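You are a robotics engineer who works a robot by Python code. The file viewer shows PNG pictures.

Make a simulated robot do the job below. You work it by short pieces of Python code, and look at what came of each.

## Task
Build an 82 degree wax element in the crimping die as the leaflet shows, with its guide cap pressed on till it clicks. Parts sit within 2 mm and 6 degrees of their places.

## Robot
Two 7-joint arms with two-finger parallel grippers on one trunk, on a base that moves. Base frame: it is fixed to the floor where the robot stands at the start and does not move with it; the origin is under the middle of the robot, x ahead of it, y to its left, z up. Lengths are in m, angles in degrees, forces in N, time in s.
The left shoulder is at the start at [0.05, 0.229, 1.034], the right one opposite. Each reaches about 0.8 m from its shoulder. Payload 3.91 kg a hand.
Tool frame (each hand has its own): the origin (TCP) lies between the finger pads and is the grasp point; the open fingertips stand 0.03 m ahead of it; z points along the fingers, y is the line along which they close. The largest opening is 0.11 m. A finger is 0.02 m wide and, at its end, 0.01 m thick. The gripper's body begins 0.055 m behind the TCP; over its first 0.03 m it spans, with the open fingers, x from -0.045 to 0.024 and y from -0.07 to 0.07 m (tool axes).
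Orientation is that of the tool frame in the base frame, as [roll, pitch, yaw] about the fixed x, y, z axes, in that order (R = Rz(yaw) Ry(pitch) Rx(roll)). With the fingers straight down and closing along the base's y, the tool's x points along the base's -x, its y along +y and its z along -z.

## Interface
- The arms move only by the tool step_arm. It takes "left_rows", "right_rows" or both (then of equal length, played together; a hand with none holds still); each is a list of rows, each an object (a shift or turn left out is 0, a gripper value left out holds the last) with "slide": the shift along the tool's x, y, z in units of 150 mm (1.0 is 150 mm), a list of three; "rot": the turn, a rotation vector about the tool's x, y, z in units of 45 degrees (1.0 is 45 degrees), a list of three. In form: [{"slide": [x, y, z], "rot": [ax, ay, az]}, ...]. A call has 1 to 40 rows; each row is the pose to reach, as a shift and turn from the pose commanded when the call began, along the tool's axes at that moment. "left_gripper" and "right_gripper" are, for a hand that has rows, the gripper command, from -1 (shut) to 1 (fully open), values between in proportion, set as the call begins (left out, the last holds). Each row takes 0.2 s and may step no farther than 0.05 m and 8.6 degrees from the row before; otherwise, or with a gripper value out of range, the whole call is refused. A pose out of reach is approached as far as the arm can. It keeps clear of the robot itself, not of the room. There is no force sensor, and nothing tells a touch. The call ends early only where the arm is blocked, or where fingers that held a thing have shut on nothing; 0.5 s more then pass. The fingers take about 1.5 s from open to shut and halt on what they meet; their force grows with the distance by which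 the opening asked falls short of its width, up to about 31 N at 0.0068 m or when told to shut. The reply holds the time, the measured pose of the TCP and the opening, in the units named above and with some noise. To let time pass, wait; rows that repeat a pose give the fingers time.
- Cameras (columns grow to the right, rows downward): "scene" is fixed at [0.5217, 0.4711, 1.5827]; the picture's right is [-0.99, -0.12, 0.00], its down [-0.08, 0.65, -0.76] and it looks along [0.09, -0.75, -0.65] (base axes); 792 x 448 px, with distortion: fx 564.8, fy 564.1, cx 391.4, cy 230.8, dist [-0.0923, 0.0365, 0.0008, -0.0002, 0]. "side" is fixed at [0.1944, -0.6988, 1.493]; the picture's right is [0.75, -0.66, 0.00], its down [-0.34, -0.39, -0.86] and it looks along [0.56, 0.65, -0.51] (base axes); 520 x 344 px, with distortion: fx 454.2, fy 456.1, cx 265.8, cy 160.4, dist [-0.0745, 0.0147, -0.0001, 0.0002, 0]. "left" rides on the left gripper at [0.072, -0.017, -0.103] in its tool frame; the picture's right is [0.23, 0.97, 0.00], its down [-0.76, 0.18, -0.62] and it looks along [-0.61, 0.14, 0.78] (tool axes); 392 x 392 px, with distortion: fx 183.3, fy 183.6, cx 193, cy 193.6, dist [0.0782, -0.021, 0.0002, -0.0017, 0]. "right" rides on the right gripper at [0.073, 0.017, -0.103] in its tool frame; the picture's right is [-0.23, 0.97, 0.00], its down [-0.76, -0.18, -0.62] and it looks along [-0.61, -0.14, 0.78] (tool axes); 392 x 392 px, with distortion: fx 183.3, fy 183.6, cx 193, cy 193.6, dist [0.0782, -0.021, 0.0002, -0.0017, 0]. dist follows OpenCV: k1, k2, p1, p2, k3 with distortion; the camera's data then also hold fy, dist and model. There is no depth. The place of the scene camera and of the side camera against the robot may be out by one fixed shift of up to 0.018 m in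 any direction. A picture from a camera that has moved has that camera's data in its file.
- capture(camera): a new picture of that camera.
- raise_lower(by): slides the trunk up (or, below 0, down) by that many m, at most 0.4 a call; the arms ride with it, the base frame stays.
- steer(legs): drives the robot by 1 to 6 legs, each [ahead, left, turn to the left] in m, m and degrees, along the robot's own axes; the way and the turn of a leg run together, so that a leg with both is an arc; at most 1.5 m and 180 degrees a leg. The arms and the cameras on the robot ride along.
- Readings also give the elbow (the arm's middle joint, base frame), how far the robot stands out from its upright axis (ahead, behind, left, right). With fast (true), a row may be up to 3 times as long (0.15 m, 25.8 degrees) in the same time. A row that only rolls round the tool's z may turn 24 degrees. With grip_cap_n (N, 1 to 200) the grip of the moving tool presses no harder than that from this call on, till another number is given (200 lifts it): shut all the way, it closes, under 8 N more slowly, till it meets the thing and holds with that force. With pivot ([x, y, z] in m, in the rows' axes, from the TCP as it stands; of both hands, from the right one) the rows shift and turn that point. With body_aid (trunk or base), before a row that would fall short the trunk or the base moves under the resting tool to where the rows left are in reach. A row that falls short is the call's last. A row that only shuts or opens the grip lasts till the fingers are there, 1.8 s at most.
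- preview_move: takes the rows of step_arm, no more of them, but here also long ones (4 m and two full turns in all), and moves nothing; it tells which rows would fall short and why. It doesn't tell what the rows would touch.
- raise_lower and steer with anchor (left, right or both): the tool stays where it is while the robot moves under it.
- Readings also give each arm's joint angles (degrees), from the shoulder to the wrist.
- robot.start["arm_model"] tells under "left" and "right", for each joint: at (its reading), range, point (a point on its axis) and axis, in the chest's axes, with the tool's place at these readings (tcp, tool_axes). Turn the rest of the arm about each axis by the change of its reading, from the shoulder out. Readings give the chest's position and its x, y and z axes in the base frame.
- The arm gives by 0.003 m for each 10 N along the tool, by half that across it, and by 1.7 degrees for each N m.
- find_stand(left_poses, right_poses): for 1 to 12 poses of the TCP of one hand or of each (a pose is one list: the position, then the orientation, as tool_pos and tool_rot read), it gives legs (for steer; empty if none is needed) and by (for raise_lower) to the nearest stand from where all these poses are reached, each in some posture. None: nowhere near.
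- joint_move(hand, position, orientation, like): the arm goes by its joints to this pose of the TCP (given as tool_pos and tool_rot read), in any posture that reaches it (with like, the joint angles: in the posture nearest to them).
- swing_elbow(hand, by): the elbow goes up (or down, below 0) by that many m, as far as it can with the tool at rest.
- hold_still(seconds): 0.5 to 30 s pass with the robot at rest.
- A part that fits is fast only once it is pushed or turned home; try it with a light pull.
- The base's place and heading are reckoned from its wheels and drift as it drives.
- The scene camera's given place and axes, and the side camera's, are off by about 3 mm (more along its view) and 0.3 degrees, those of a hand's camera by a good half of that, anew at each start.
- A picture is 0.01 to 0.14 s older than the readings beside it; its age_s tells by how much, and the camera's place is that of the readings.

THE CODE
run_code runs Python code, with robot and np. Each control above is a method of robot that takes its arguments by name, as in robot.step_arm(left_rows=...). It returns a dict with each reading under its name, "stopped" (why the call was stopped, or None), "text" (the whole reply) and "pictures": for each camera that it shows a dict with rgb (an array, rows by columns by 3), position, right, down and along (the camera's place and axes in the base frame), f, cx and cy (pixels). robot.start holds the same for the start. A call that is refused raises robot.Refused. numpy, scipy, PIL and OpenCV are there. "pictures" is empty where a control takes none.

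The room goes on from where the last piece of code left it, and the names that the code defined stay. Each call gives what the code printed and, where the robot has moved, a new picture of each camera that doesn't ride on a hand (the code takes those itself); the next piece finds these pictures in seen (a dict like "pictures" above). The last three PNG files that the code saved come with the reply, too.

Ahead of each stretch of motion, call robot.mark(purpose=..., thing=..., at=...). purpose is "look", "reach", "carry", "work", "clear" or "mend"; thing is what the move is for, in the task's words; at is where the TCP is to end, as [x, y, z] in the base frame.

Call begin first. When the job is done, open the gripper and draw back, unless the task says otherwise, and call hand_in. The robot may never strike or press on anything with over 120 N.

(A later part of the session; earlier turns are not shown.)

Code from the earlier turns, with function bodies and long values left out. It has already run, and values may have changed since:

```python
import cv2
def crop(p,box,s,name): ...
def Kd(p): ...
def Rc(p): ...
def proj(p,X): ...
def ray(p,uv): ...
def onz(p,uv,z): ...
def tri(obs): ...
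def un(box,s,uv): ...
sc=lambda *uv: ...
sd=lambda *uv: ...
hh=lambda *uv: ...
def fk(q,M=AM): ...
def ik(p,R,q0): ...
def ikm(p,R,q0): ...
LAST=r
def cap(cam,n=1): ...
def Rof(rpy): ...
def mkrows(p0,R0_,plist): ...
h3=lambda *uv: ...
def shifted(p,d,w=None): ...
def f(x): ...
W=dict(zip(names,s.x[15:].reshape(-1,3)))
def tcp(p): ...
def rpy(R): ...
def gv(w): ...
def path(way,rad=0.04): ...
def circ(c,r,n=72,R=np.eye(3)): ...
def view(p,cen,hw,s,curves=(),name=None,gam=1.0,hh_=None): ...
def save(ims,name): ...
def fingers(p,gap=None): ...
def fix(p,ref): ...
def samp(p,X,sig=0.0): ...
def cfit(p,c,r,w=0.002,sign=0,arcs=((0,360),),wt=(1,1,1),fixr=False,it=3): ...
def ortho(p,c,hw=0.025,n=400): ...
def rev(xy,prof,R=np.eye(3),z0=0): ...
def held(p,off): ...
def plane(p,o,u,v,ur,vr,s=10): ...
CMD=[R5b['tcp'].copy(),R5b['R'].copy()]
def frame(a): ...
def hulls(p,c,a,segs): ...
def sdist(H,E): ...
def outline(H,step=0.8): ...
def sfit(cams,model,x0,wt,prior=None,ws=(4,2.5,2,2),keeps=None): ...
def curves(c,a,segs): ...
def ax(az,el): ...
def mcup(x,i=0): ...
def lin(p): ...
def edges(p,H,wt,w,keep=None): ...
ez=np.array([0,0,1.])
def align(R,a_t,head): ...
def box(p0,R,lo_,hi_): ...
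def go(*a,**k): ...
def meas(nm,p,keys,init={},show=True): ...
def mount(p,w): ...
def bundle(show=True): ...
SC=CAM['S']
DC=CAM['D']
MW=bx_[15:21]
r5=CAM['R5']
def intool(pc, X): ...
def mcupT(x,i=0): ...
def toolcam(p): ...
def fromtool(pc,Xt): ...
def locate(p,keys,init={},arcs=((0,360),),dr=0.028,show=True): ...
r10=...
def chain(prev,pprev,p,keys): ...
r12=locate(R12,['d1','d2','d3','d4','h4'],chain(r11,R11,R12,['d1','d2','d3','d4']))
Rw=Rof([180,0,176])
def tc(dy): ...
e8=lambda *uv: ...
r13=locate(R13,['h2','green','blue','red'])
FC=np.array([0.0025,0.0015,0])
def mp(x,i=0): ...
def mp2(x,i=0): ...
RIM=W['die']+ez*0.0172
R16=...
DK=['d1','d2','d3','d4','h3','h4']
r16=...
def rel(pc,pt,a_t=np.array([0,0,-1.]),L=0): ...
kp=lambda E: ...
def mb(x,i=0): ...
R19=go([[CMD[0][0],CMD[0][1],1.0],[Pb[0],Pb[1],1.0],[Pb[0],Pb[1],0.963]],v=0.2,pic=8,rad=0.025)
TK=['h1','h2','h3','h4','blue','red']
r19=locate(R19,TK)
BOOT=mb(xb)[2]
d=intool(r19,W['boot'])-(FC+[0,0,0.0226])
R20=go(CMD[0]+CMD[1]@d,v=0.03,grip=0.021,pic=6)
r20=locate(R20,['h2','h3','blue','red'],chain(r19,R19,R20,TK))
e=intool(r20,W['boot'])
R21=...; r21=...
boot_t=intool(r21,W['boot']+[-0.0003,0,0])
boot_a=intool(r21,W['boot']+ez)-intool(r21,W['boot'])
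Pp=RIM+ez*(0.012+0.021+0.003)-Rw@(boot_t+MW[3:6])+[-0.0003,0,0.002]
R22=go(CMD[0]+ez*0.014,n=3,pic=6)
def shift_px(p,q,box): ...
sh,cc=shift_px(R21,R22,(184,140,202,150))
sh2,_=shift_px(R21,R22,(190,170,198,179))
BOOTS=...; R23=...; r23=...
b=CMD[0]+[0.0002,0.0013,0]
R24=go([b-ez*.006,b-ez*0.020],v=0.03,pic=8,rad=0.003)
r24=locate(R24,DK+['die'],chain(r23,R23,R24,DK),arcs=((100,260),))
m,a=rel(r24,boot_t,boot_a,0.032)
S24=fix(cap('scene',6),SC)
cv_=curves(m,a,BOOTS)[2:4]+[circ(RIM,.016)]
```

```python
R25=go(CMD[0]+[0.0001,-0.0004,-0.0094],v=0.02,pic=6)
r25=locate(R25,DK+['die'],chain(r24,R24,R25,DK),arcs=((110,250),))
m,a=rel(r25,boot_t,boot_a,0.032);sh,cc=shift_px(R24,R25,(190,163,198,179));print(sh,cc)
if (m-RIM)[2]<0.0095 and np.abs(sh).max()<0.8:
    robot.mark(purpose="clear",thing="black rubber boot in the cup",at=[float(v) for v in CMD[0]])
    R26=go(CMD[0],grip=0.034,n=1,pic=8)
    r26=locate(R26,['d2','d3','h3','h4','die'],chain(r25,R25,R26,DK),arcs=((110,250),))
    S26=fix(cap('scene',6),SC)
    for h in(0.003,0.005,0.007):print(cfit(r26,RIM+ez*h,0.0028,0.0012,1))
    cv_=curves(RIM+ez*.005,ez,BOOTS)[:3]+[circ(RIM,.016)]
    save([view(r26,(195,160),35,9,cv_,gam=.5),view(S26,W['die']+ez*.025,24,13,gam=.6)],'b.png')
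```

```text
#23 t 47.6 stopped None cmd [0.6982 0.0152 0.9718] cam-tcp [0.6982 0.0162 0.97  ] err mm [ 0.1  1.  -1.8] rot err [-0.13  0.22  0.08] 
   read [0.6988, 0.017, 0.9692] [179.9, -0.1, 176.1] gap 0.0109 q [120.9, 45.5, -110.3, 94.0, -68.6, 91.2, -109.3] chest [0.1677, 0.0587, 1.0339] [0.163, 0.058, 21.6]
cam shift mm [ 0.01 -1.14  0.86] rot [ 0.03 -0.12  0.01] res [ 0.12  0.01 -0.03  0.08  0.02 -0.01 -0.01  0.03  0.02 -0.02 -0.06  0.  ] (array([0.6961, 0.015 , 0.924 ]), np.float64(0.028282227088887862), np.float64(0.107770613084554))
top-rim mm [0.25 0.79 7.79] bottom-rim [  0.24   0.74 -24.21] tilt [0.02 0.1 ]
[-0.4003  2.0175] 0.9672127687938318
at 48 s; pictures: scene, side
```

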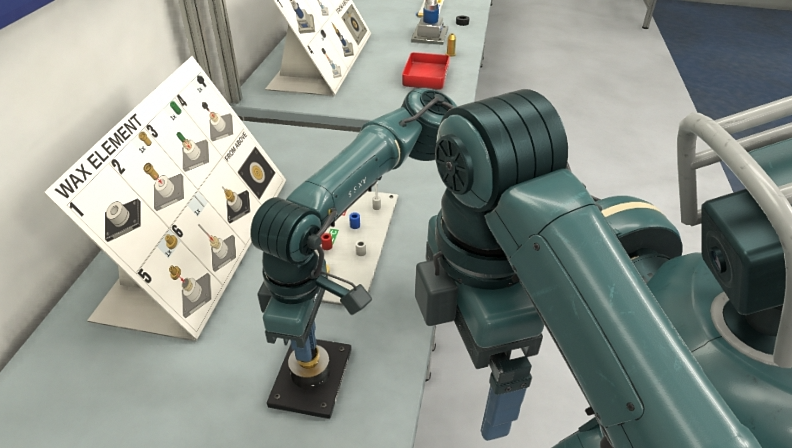

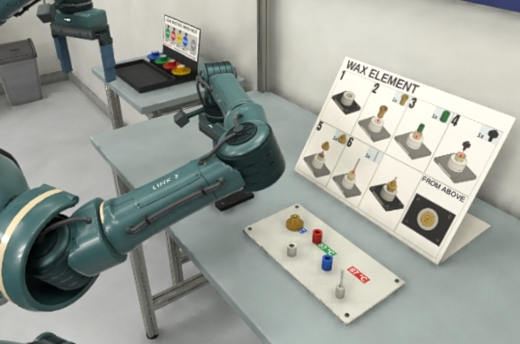

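```python
S25=fix(cap('scene',6),SC)
cv_=curves(m,a,BOOTS)[:3]+[circ(RIM,.016)]
save([view(r24,(195,165),28,9,gam=.45),view(r25,(195,165),28,9,gam=.45),view(S25,W['die']+ez*.02,20,12,gam=.6)],'b.png')
view(r25,(195,165),28,12,cv_,'a.png',gam=.45)
```

```text
a.png origin (167, 137) scale 12
at 48 s; pictures: b.png, a.png
```

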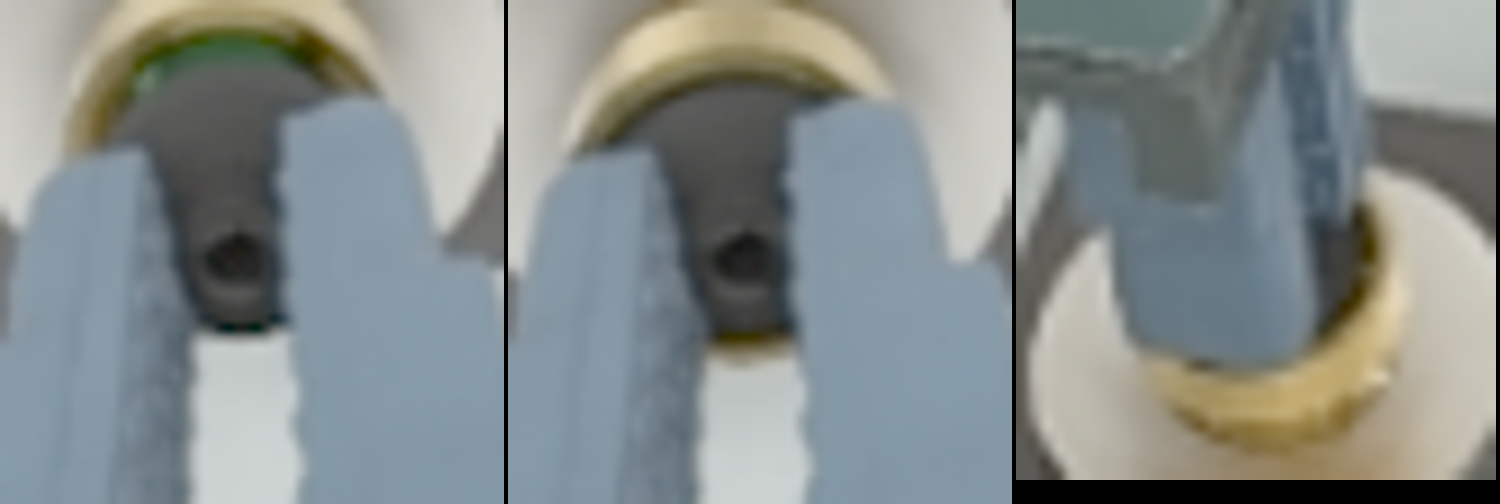

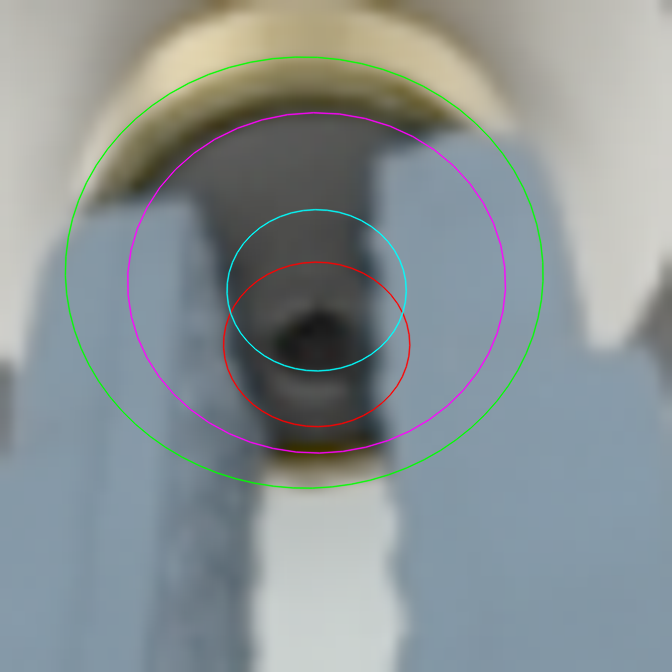

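```python
robot.mark(purpose="clear",thing="black rubber boot in the cup",at=[float(v) for v in CMD[0]])
R26=go(CMD[0],grip=0.034,n=1,pic=8)
r26=locate(R26,['d2','d3','h3','h4','die'],chain(r25,R25,R26,DK),arcs=((110,250),))
S26=fix(cap('scene',6),SC)
for h in(0.003,0.005,0.007):print(cfit(r26,RIM+ez*h,0.0028,0.0012,1))
cv_=curves(RIM+ez*.005,ez,BOOTS)[:3]+[circ(RIM,.016)]
save([view(r26,(195,160),30,11,cv_,gam=.45),view(r26,(195,160),30,11,gam=.45)],'a.png')
def mc(x,i=0): return x[:3]/1000,ez,[[(x[3]/1000,0),(x[3]/1000,-x[4]/1000)],[(x[5]/1000,-x[4]/1000),(x[5]/1000,-(x[4]+x[6])/1000)]]
cams=[r13,r10,r12,r19,r16,r5]
xk=sfit(cams,mc,[727.5,-186.3,913.4,9.5,14,19,6],(.3,.3,-1),ws=(4,2.5,1.5,1.5));print(xk)
save([view(p,xk[:3]/1000-ez*.010,hw,s_,curves(*mc(xk))+[circ([*xk[:2]/1000,.8912],.0125)],gam=.8) for p,hw,s_ in [(r13,36,7),(r12,26,10),(r19,24,10)]],'b.png')
```

```text
#24 t 48.4 stopped None cmd [0.6982 0.0152 0.9718] cam-tcp [0.6982 0.0162 0.9699] err mm [ 0.1  1.  -1.9] rot err [-0.13  0.22  0.08] 
   read [0.6988, 0.017, 0.9691] [179.9, -0.1, 176.1] gap 0.0338 q [120.8, 45.5, -110.3, 94.1, -68.6, 91.2, -109.3] chest [0.1677, 0.0588, 1.0339] [0.163, 0.058, 21.6]
cam shift mm [-0.06 -1.14  0.79] rot [ 0.03 -0.14  0.01] res [-0.01  0.06  0.05  0.02  0.04 -0.01 -0.03  0.02] (array([0.6961, 0.015 , 0.924 ]), np.float64(0.028263497691089396), np.float64(0.15252541841997225))
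(array([0.6978, 0.0151, 0.9442]), np.float64(0.0028326919250674697), np.float64(0.10089578419190022), np.float64(1.0))
(array([0.6967, 0.0155, 0.9462]), np.float64(0.0027906930655240006), np.float64(0.09784530688083674), np.float64(1.0))
(array([0.6956, 0.0158, 0.9482]), np.float64(0.0027475510546734355), np.float64(0.09648720365675652), np.float64(1.0))
rms px 0.195 [225, 150, 154, 131, 132, 105]
[ 728.1359 -186.1702  914.0918    9.2417   14.8218   18.1768    8.0929]
at 48 s; pictures: scene, side, a.png, b.png
```

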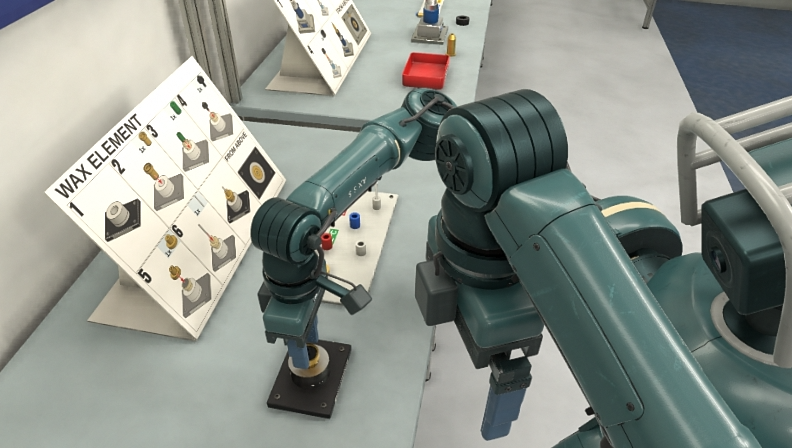

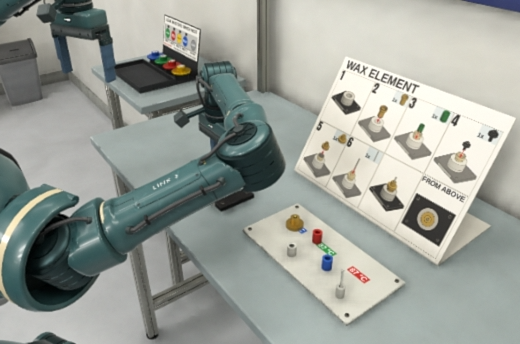

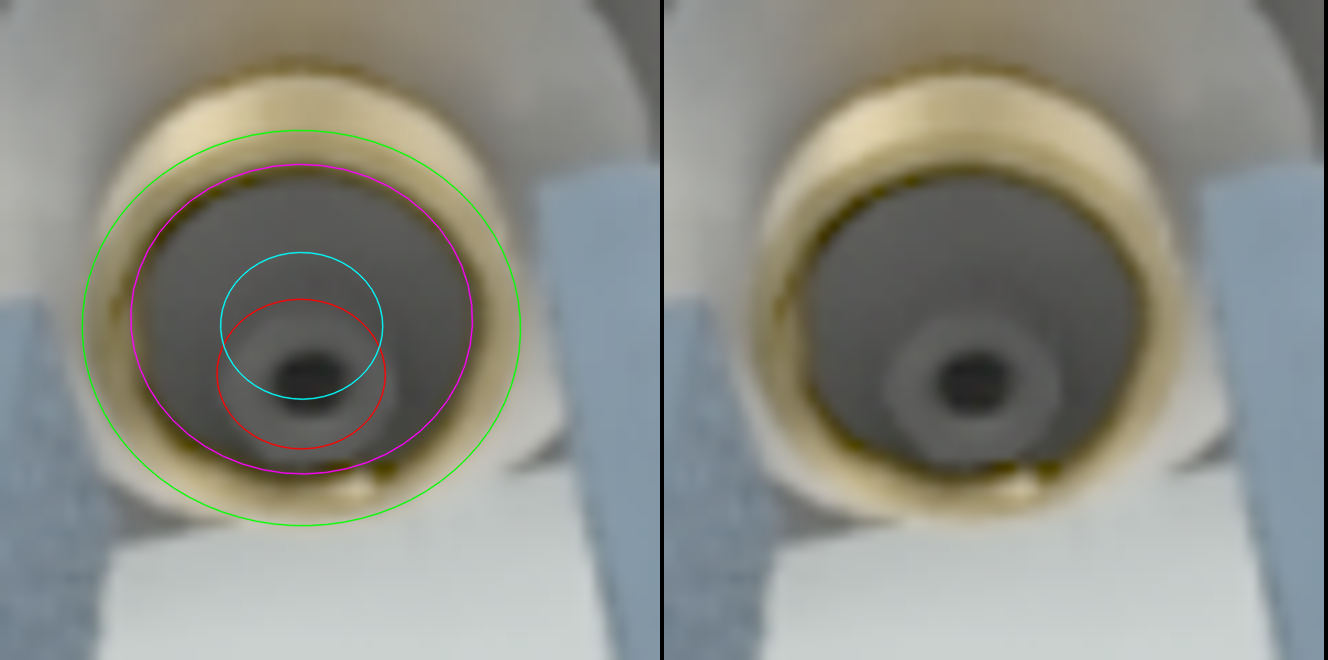

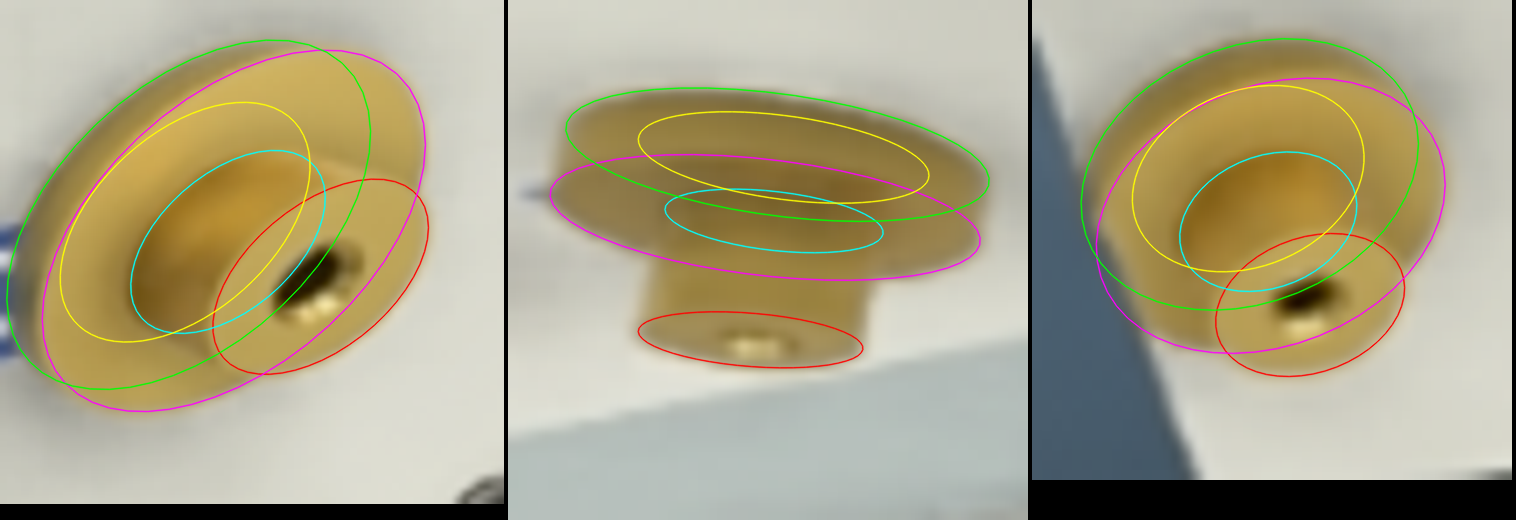

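```python
W['cap']=xk[:3]/1000;CAP=mc(xk)[2]
Pk=W['cap']-Rw@(FC+MW[3:6])
robot.mark(purpose="reach",thing="guide cap",at=[float(Pk[0]),float(Pk[1]),0.931])
R27=go([[CMD[0][0],CMD[0][1],1.002],[Pk[0],Pk[1],0.995],[Pk[0],Pk[1],0.952]],v=0.2,pic=8,rad=0.025)
r27=locate(R27,['h3','h4','blue','red'],chain(r19,R19,R27,['h3','h4','blue','red']))
def mc2(x,i=0): return np.r_[x[:2]/1000,W['cap'][2]],ez,CAP
x_=sfit([r27],mc2,xk[:2],(.3,.3,-1),ws=(2,1.5,1.5),keeps=[lambda E:(E[:,1]<144)|(np.abs(E[:,0]-193)<12)]);print(x_)
e=intool(r27,mc2(x_)[0]);print(e)
view(r27,(195,155),40,9,curves(*mc2(x_)),'b.png',gam=.8)
S27=fix(cap('scene',8),SC);D27=fix(cap('side',8),DC)
save([view(S27,W['die']+ez*.015,26,12,gam=.6),view(D27,W['die']+ez*.015,20,14,gam=.6)],'a.png')
```

```text
#25 t 50.7 stopped None cmd [ 0.7296 -0.1869  0.952 ] cam-tcp [ 0.7288 -0.1866  0.9514] err mm [-0.8  0.3 -0.6] rot err [-0.15  0.27  0.1 ] 
   read [0.7286, -0.1877, 0.9504] [-180.0, -0.1, 176.1] gap 0.0338 q [124.8, 72.7, -114.0, 93.8, -79.4, 98.9, -134.4] chest [0.1665, 0.0604, 1.0346] [0.163, 0.058, 21.6]
cam shift mm [-0.35 -0.56  0.27] rot [ 0.17 -0.1   0.13] res [-0.05 -0.05  0.    0.06  0.05 -0.1   0.02  0.14] 
rms px 0.185 [104]
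[ 727.8362 -185.9805]
[0.0017 0.0016 0.0377]
b.png origin (155, 115) scale 9
at 51 s; pictures: scene, side, b.png, a.png
```

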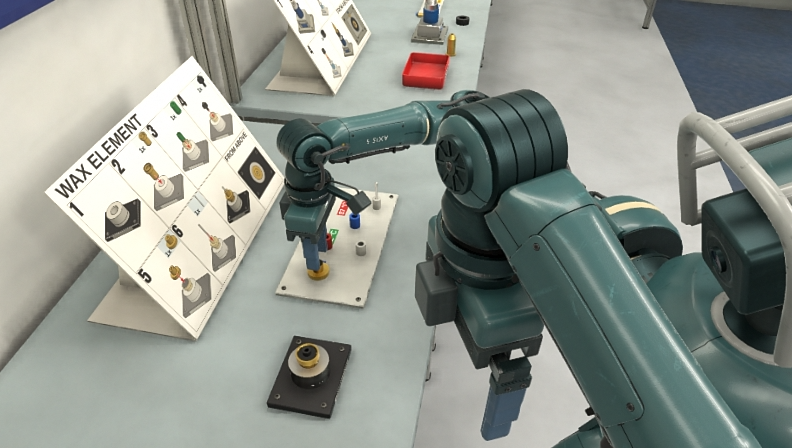

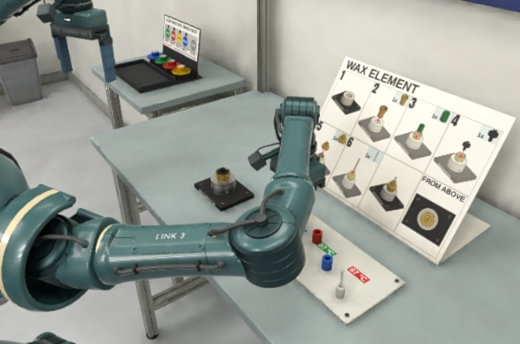

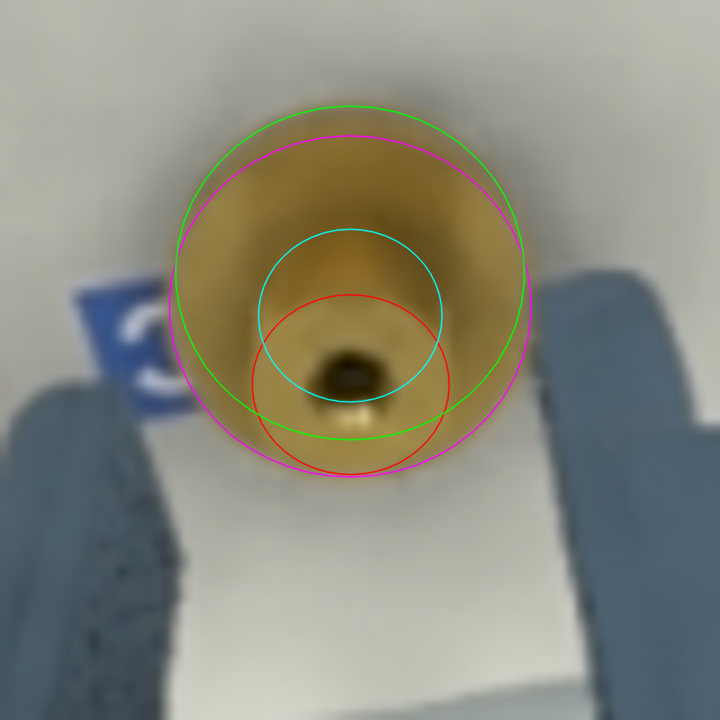

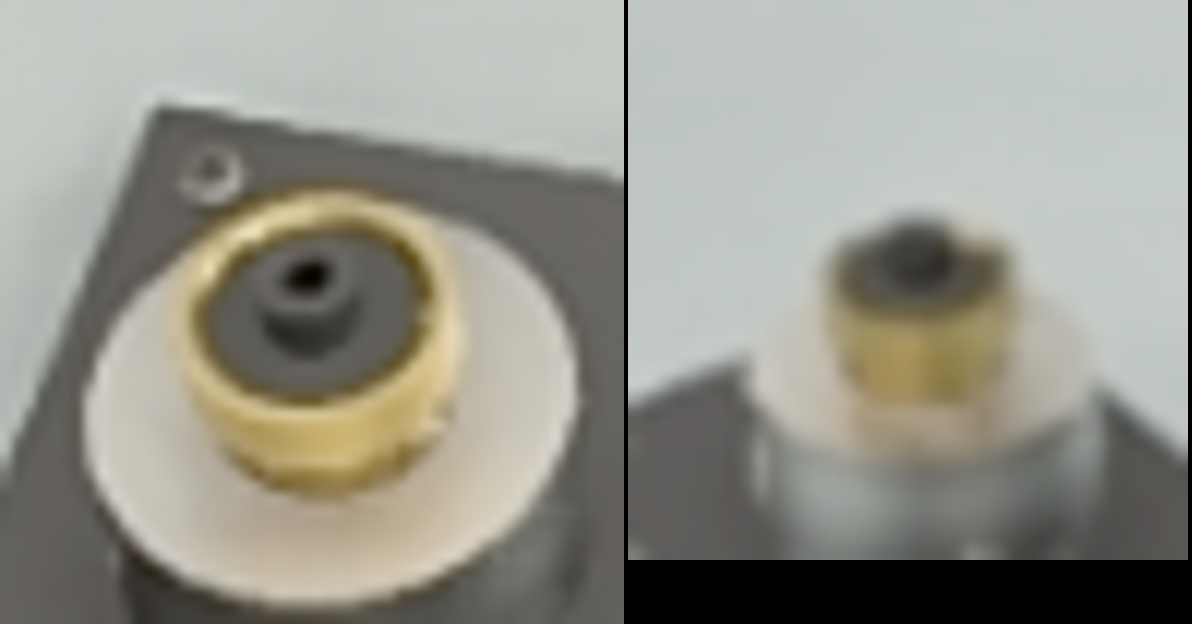

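```python
W['cap'][:2]=[0.72795,-0.18605]
d=e-np.array([0.0021,0.0015,0.0152])
R28=go(CMD[0]+CMD[1]@d,v=0.05,grip=0.028,pic=6)
r28=locate(R28,['h3','h4','blue','red'],chain(r27,R27,R28,['h3','h4','blue','red']));e=intool(r28,W['cap']);print(e)
if abs(e[1]-FC[1])<0.0012 and abs(e[0]-FC[0])<0.0015 and e[2]<0.0165:
    R29=go(CMD[0],grip=0,n=1,pic=8)
    r29=locate(R29,['h3','h4','blue','red'],chain(r28,R28,R29,['h3','h4','blue','red']));print(intool(r29,W['cap']))
    save([view(r28,(195,160),33,10,curves(W['cap'],ez,CAP),gam=.7),view(r29,(195,160),33,10,curves(W['cap'],ez,CAP),gam=.7)],'a.png')
```

```text
#26 t 51.7 stopped None cmd [ 0.7299 -0.1868  0.9295] cam-tcp [ 0.7304 -0.187   0.9284] err mm [ 0.5 -0.1 -1.1] rot err [-0.12  0.34  0.08] 
   read [0.7308, -0.1864, 0.9258] [-180.0, -0.1, 176.1] gap 0.0279 q [122.2, 73.4, -114.6, 94.9, -80.6, 95.9, -134.3] chest [0.1665, 0.0603, 1.0346] [0.163, 0.058, 21.6]
cam shift mm [-0.83  0.35 -0.49] rot [-0.11 -0.19 -0.1 ] res [-0.09  0.05  0.17 -0.07 -0.08 -0.23  0.11  0.24] 
[0.003  0.0017 0.0141]
#27 t 52.2 stopped None cmd [ 0.7299 -0.1868  0.9295] cam-tcp [ 0.7304 -0.187   0.928 ] err mm [ 0.5 -0.1 -1.5] rot err [-0.05  0.18  0.06] 
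   read [0.7309, -0.1851, 0.9267] [-180.0, -0.1, 176.1] gap 0.0181 q [122.2, 73.3, -114.6, 94.6, -80.6, 95.8, -134.4] chest [0.1665, 0.0604, 1.0346] [0.163, 0.058, 21.6]
cam shift mm [0.23 1.01 0.05] rot [-0.29 -0.11 -0.18] res [-0.11  0.03  0.07 -0.06 -0.14 -0.31  0.37  0.39] 
[0.0039 0.0014 0.0142]
at 52 s; pictures: scene, side, a.png
```

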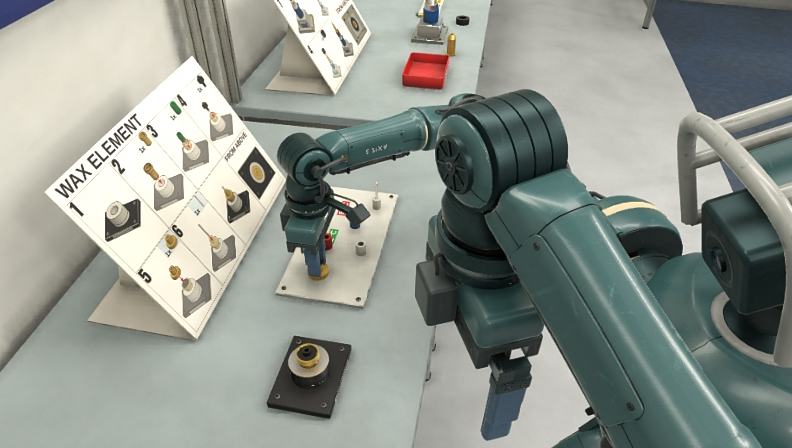

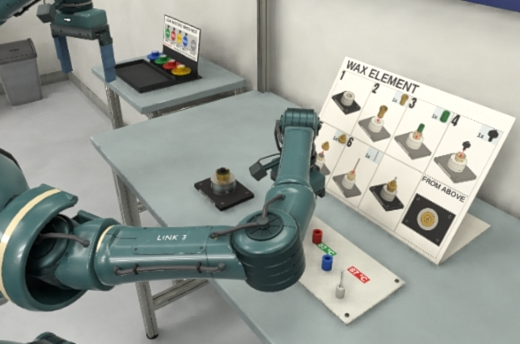

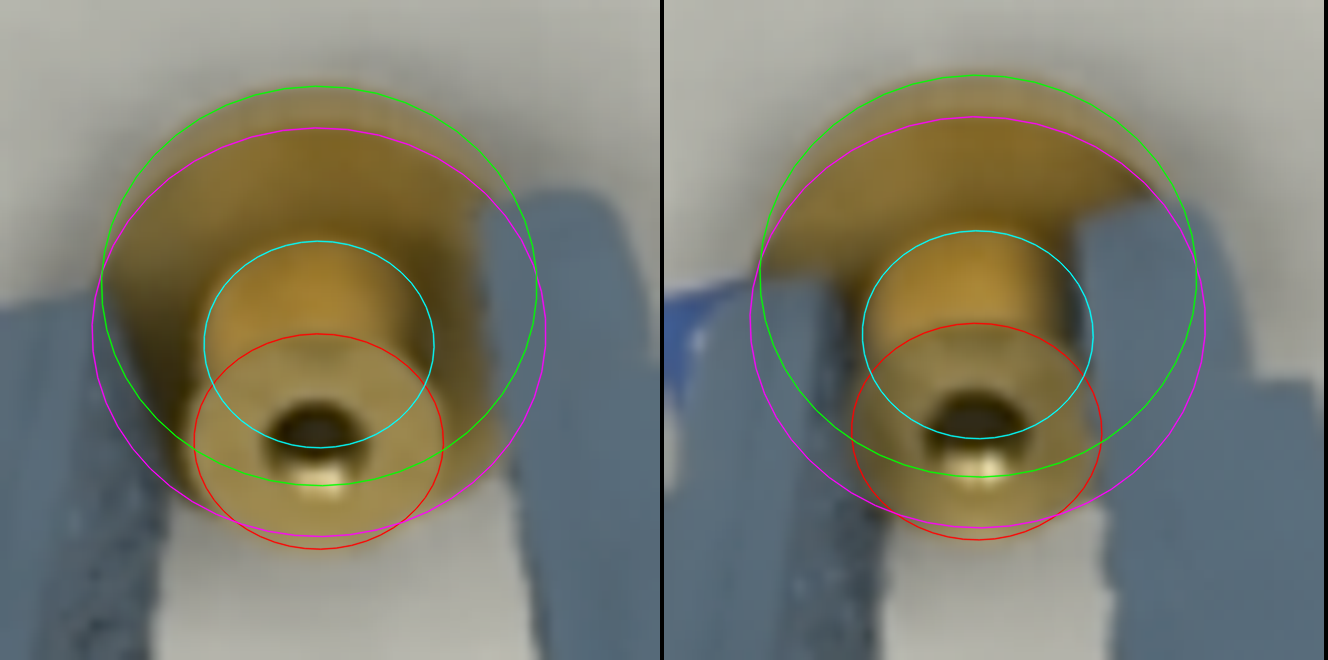

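```python
cap_t=intool(r29,W['cap']);cap_a=intool(r29,W['cap']+ez)-cap_t;print(cap_t,cap_a)
Pp=RIM+ez*(0.023+0.008)-Rw@(cap_t+MW[3:6])+[-0.0002,0.0004,0.0018];print(Pp)
robot.mark(purpose="carry",thing="guide cap onto the cup",at=[float(Pp[0]),float(Pp[1]),0.975])
R30=go([[CMD[0][0],CMD[0][1],1.008],[Pp[0],Pp[1],1.008],Pp],v=0.15,pic=8,rad=0.03)
r30=locate(R30,DK+['die'],chain(r23,R23,R30,DK),arcs=((100,260),))
m,a=rel(r30,cap_t,cap_a,0.023)
S30=fix(cap('scene',6),SC)
cv_=curves(m,a,CAP)+[circ(RIM,.016),circ(RIM-ez*.009,.016)]
save([view(r30,(195,155),38,9,cv_,gam=.7),view(S30,W['die']+ez*.025,26,13,cv_,gam=.7)],'b.png')
print(cfit(r30,RIM-ez*.009,0.016,0.0012,1,arcs=((130,220),),wt=(-.5,-.5,1),fixr=True))
print(cfit(r26,RIM,0.016,0.0012,1,arcs=((-80,70),),wt=(-.5,-.5,1),fixr=True),cfit(r26,RIM-ez*.009,0.016,0.0012,1,arcs=((110,230),),wt=(-.5,-.5,1),fixr=True))
```

```text
[0.0039 0.0014 0.0142] [ 0.0007 -0.006  -1.    ]
[0.6985 0.0147 0.9882]
#28 t 55.2 stopped None cmd [0.6985 0.0147 0.9882] cam-tcp [0.6999 0.0149 0.9853] err mm [ 1.5  0.2 -2.9] rot err [-0.05  0.26  0.02] 
   read [0.7002, 0.0157, 0.9867] [179.9, -0.1, 176.1] gap 0.018 q [122.6, 44.8, -110.2, 92.3, -67.2, 93.0, -110.2] chest [0.1682, 0.058, 1.0338] [0.163, 0.0579, 21.6]
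cam shift mm [-0.13 -0.18  1.71] rot [-0.05 -0.15  0.01] res [ 0.02 -0.11  0.01 -0.03  0.04  0.03 -0.06  0.12 -0.01  0.02  0.06  0.1 ] (array([0.6961, 0.015 , 0.924 ]), np.float64(0.028243025844165107), np.float64(0.10320234268774942))
top-rim mm [ 1.39  0.34 31.8 ] bottom-rim [1.37 0.44 8.8 ] tilt [ 0.05 -0.24]
(array([0.696 , 0.0148, 0.9322]), 0.016, np.float64(0.07042133002888071), np.float64(1.0))
(array([0.696 , 0.0149, 0.9412]), 0.016, np.float64(0.16701249042783492), np.float64(1.0)) (array([0.6958, 0.015 , 0.9322]), 0.016, np.float64(0.11531112609291207), np.float64(1.0))
at 55 s; pictures: scene, side, b.png
```

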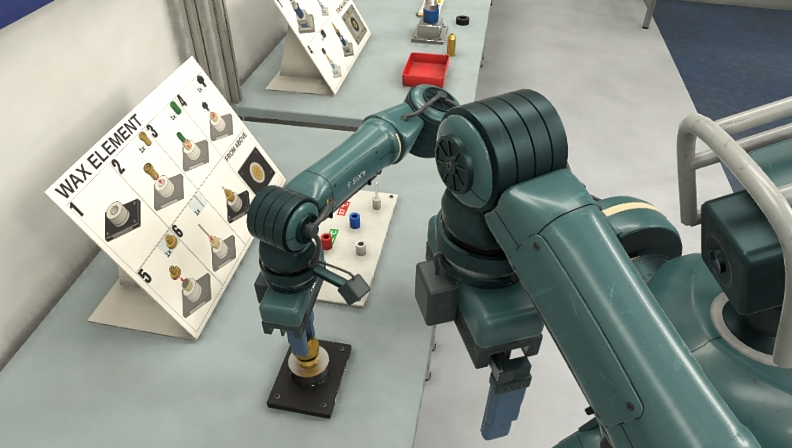

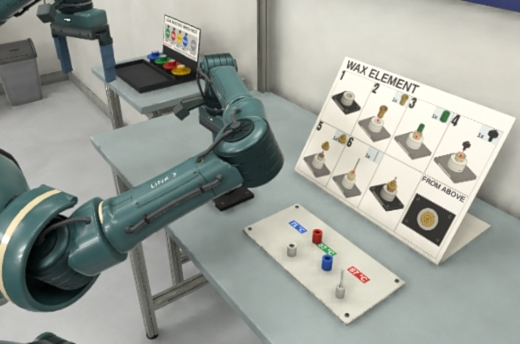

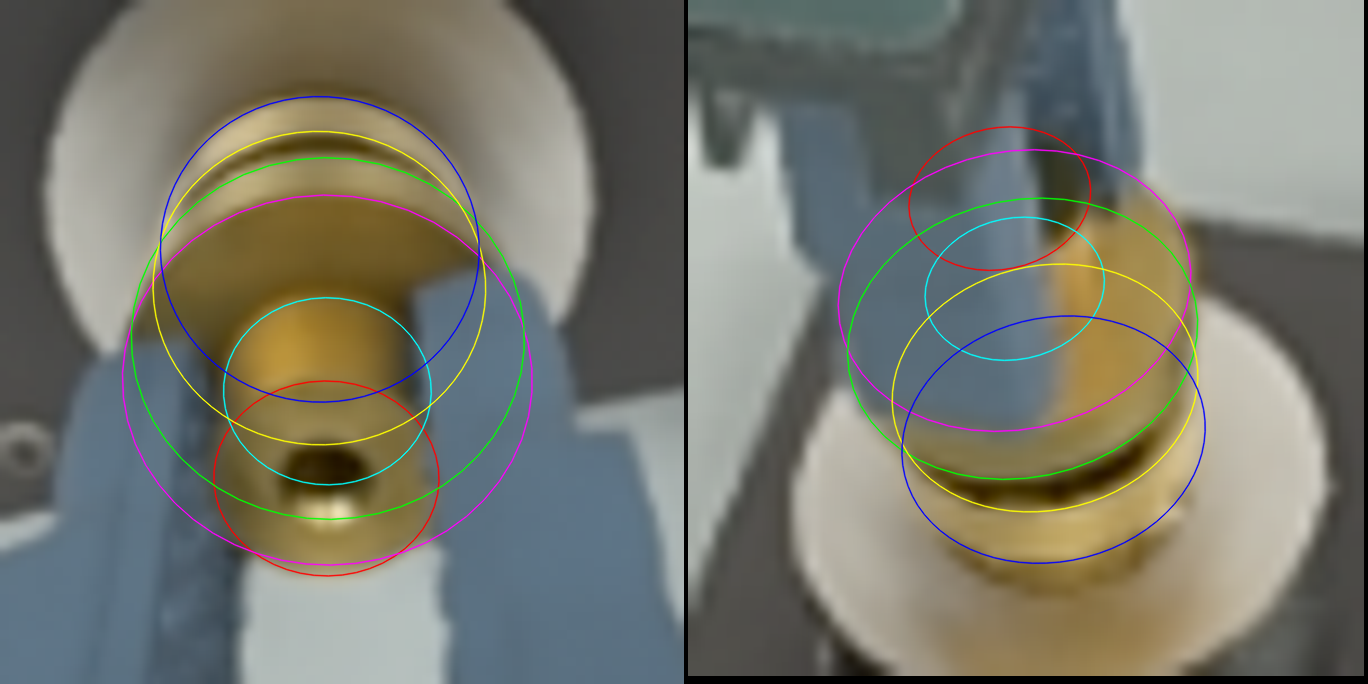

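```python
b=CMD[0]+[-0.0014,-0.0008,0]
R31=go([b-ez*.002,b-ez*0.0078],v=0.02,pic=8,rad=0.001)
def chk(R_,rp,Rp_,name='b.png'):
    r_=locate(R_,DK+['die'],chain(rp,Rp_,R_,DK),arcs=((105,255),))
    m,a=rel(r_,cap_t,cap_a,0.023)
    S_=fix(cap('scene',6),SC);r_['S']=S_
    cv_=curves(m,a,CAP)+[circ(RIM-ez*.009,.016)]
    save([view(r_,(195,155),38,9,cv_,gam=.7),view(S_,W['die']+ez*.025,26,13,cv_[2:],gam=.7)],name)
    print('in-hand shift px',shift_px(R30,R_,(186,160,201,178)))
    return r_
r31=chk(R31,r30,R30)
```

```text
#29 t 56.3 stopped None cmd [0.6971 0.0139 0.9804] cam-tcp [0.6977 0.0143 0.9793] err mm [ 0.7  0.5 -1.1] rot err [-0.15  0.22  0.04] 
   read [0.6984, 0.0143, 0.9783] [-180.0, -0.1, 176.1] gap 0.018 q [122.0, 45.2, -110.3, 93.5, -67.8, 92.1, -109.7] chest [0.1682, 0.0581, 1.0338] [0.163, 0.058, 21.6]
cam shift mm [0.19 0.04 0.39] rot [ 0.02 -0.12  0.07] res [ 0.05 -0.01  0.04 -0.06  0.04 -0.   -0.06  0.06  0.    0.02  0.03  0.06] (array([0.696 , 0.0151, 0.924 ]), np.float64(0.028226885165660177), np.float64(0.0748964765625003))
top-rim mm [-0.55  0.19 24.4 ] bottom-rim [-0.56  0.28  1.4 ] tilt [ 0.04 -0.21]
in-hand shift px (array([0.0146, 0.001 ], dtype=float32), 0.9959833464925467)
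at 56 s; pictures: scene, side, b.png
```

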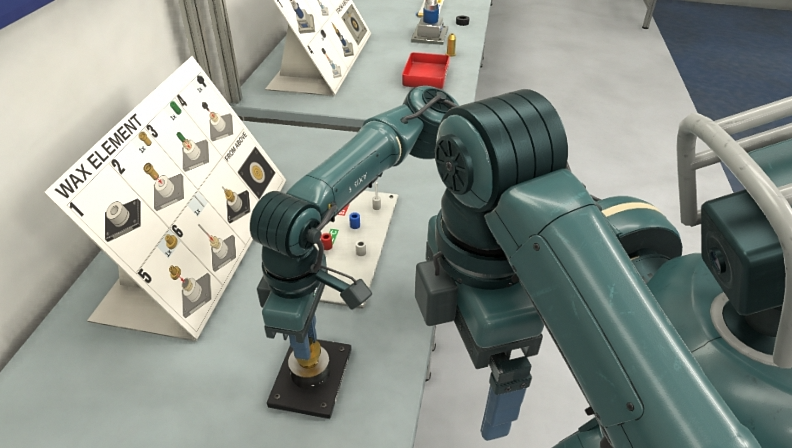

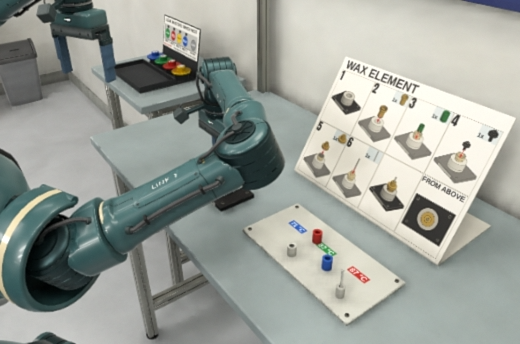

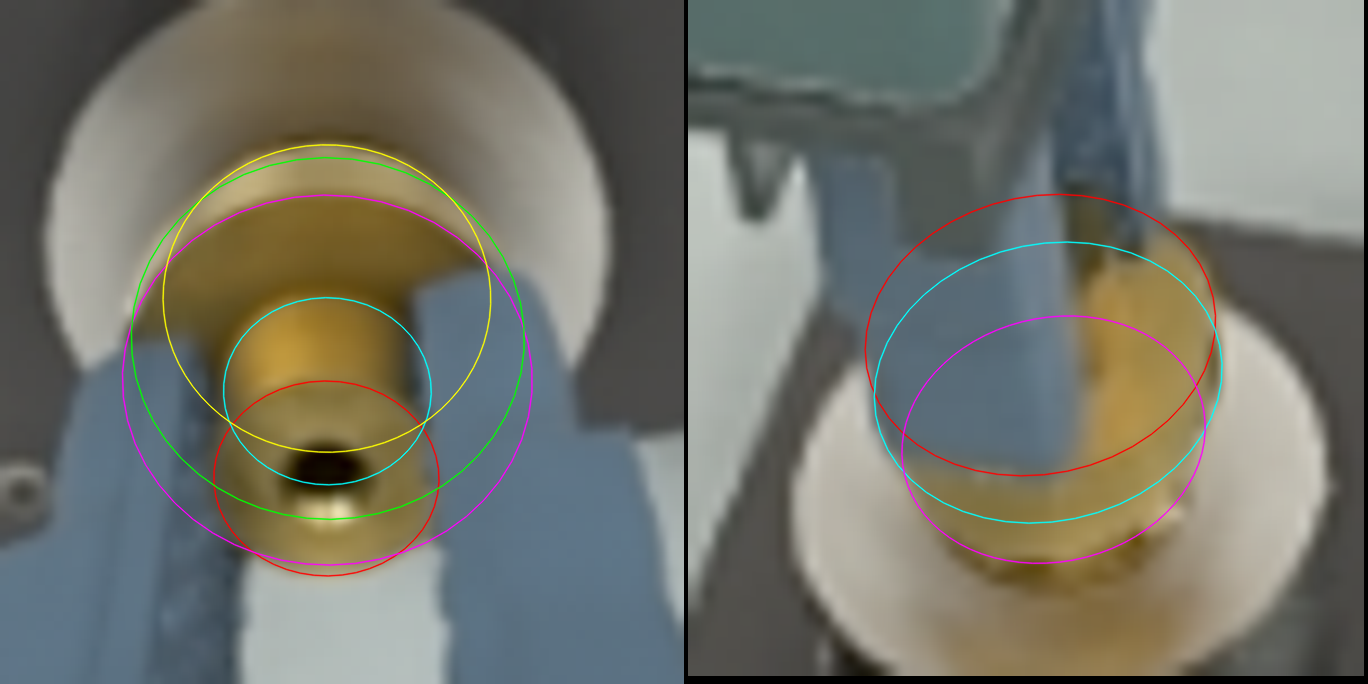

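```python
Z31=CMD[0].copy()
robot.mark(purpose="work",thing="press the guide cap on till it clicks",at=[float(CMD[0][0]),float(CMD[0][1]),0.973])
b=CMD[0]+[0.0004,-0.0003,0]
R32=go([b-ez*.0008,b-ez*0.0092],v=0.012,pic=8,rad=0.0005)
r32=chk(R32,r31,R31)
```

```text
#30 t 57.6 stopped None cmd [0.6975 0.0136 0.9712] cam-tcp [0.6977 0.0141 0.9734] err mm [0.2 0.6 2.2] rot err [-0.1   0.04  0.06] 
   read [0.6979, 0.015, 0.9733] [-180.0, 0.1, 176.1] gap 0.018 q [121.5, 45.7, -110.4, 94.3, -68.5, 91.4, -109.3] chest [0.1678, 0.058, 1.0339] [0.163, 0.0579, 21.6]
cam shift mm [-0.32 -0.04  0.61] rot [-0.02 -0.19 -0.02] res [-0.12 -0.15  0.12  0.14  0.01 -0.03  0.03  0.08  0.01 -0.01 -0.01  0.08] (array([0.6961, 0.015 , 0.924 ]), np.float64(0.02819500209919732), np.float64(0.08661938314275403))
top-rim mm [-0.95 -0.27 18.83] bottom-rim [-0.86 -0.19 -4.17] tilt [-0.22 -0.21]
in-hand shift px (array([-0.0035,  0.0175], dtype=float32), 0.996135361528289)
at 58 s; pictures: scene, side, b.png
```

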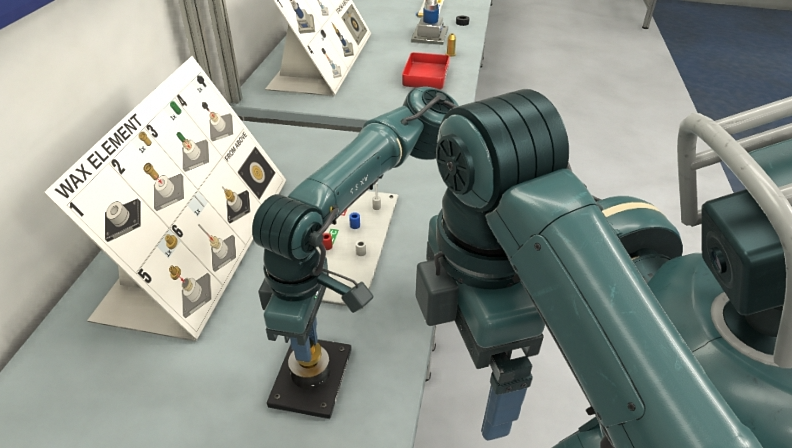

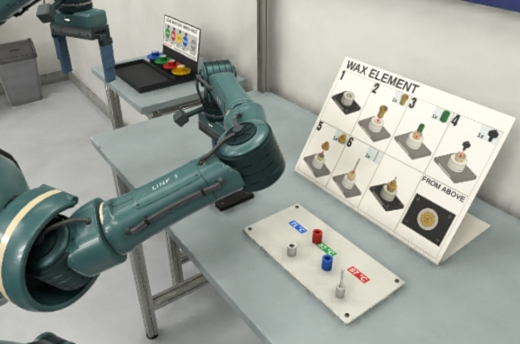

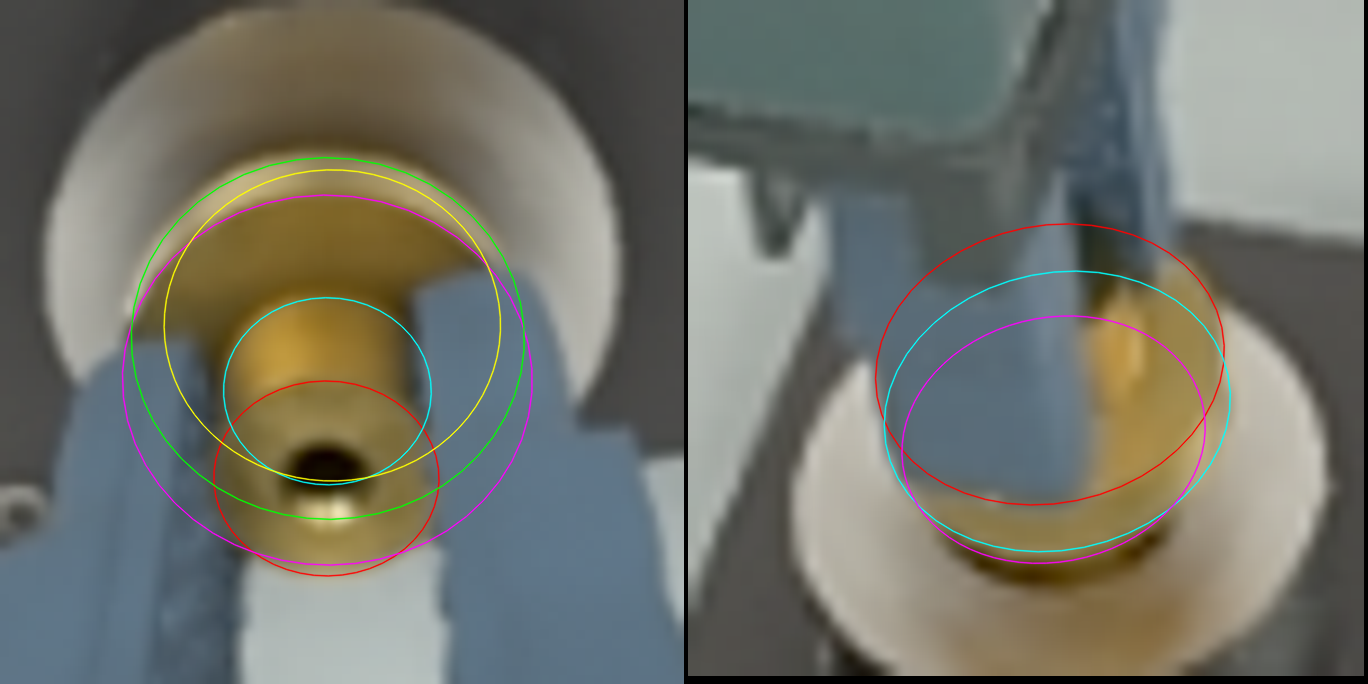

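```python
R33=go(CMD[0]+[0.0010,0.0001,-0.005],v=0.01,pic=8)
r33=chk(R33,r32,R32)
```

```text
#31 t 58.5 stopped None cmd [0.6985 0.0137 0.9662] cam-tcp [0.6976 0.0151 0.9725] err mm [-0.9  1.4  6.3] rot err [ 0.02 -0.11  0.01] 
   read [0.6983, 0.0155, 0.9713] [179.9, 0.1, 176.1] gap 0.018 q [121.2, 45.6, -110.4, 94.1, -68.6, 91.3, -109.4] chest [0.1676, 0.0591, 1.0338] [0.163, 0.058, 21.6]
cam shift mm [ 0.21 -0.72  0.49] rot [-0.09 -0.1   0.05] res [ 0.06 -0.14  0.1   0.1  -0.   -0.07 -0.12  0.18 -0.07 -0.04  0.1   0.11] (array([0.696, 0.015, 0.924]), np.float64(0.02813254145363452), np.float64(0.09225997251979541))
top-rim mm [-0.59 -0.01 17.77] bottom-rim [-0.48  0.1  -5.23] tilt [-0.28 -0.27]
in-hand shift px (array([0.087 , 0.1201], dtype=float32), 0.9910827355974382)
at 59 s; pictures: scene, side, b.png
```

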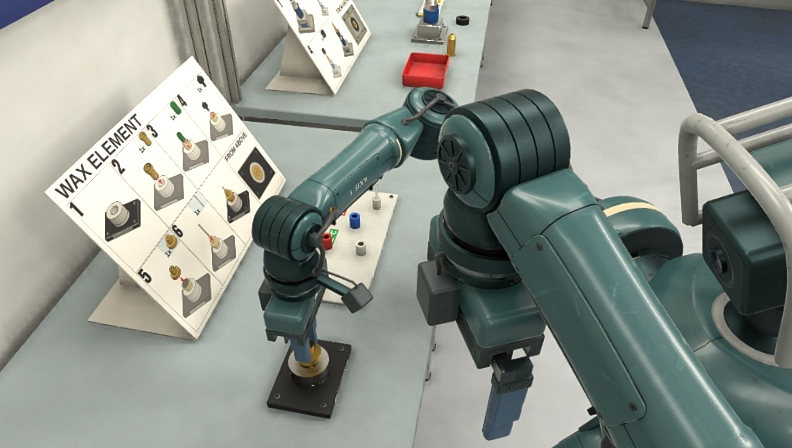

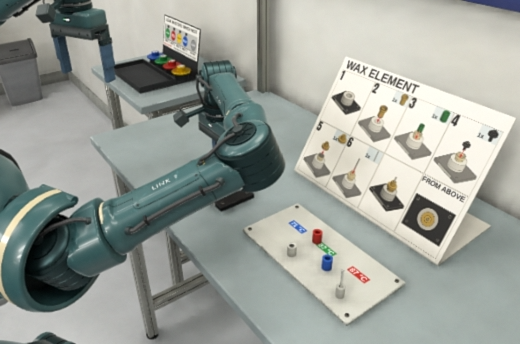

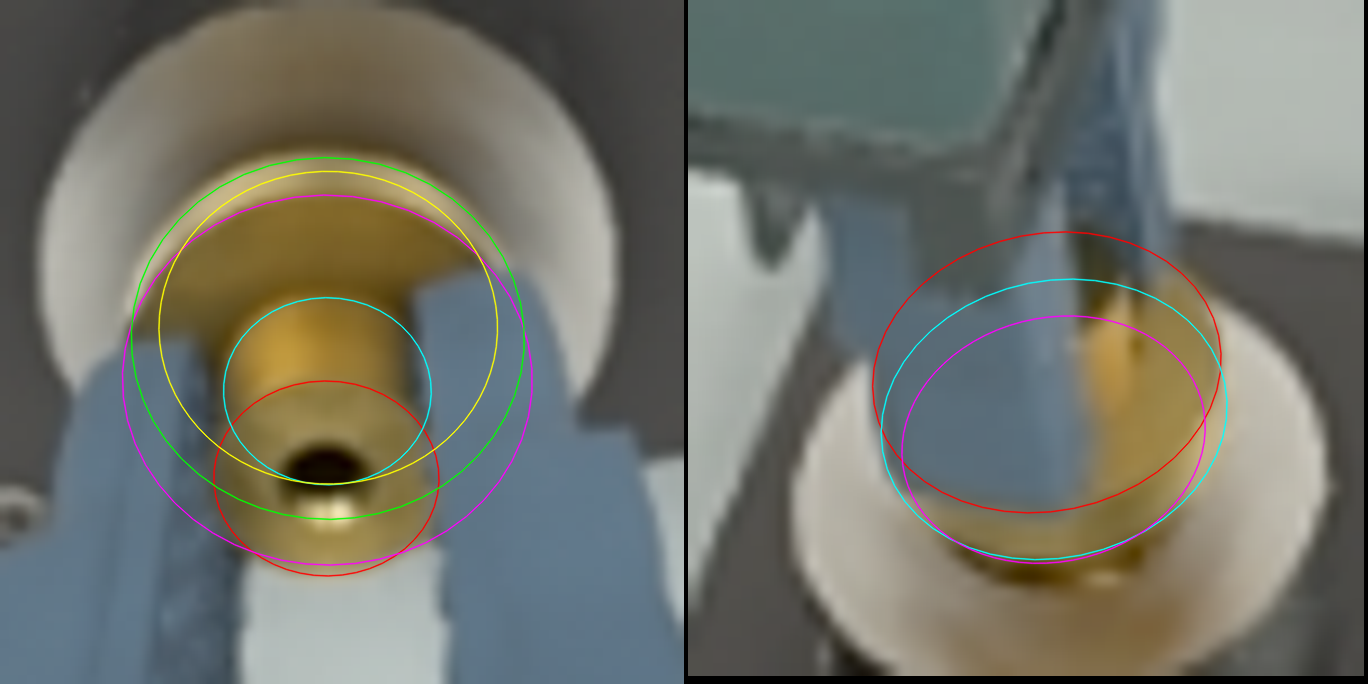

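```python
R34=go(CMD[0]+[0.0006,0.0,-0.003],v=0.01,pic=8)
r34=chk(R34,r33,R33)
```

```text
#32 t 59.2 stopped None cmd [0.6991 0.0137 0.9632] cam-tcp [0.6983 0.0138 0.971 ] err mm [-0.7  0.1  7.8] rot err [ 0.12 -0.34  0.04] 
   read [0.6994, 0.013, 0.9713] [179.8, 0.3, 176.1] gap 0.0185 q [121.0, 45.8, -110.3, 94.2, -68.9, 91.0, -109.4] chest [0.1672, 0.0591, 1.0338] [0.163, 0.0579, 21.6]
cam shift mm [-0.22  0.36  1.24] rot [ 0.02 -0.12  0.02] res [-0.12 -0.19  0.05  0.07  0.04 -0.01 -0.01  0.09  0.01 -0.    0.05  0.1 ] (array([0.6959, 0.015 , 0.924 ]), np.float64(0.028172867797226754), np.float64(0.08458639446919575))
top-rim mm [-0.22 -0.01 16.93] bottom-rim [-0.01  0.18 -6.06] tilt [-0.53 -0.48]
in-hand shift px (array([0.0845, 0.633 ], dtype=float32), 0.9886499341441969)
at 59 s; pictures: scene, side, b.png
```

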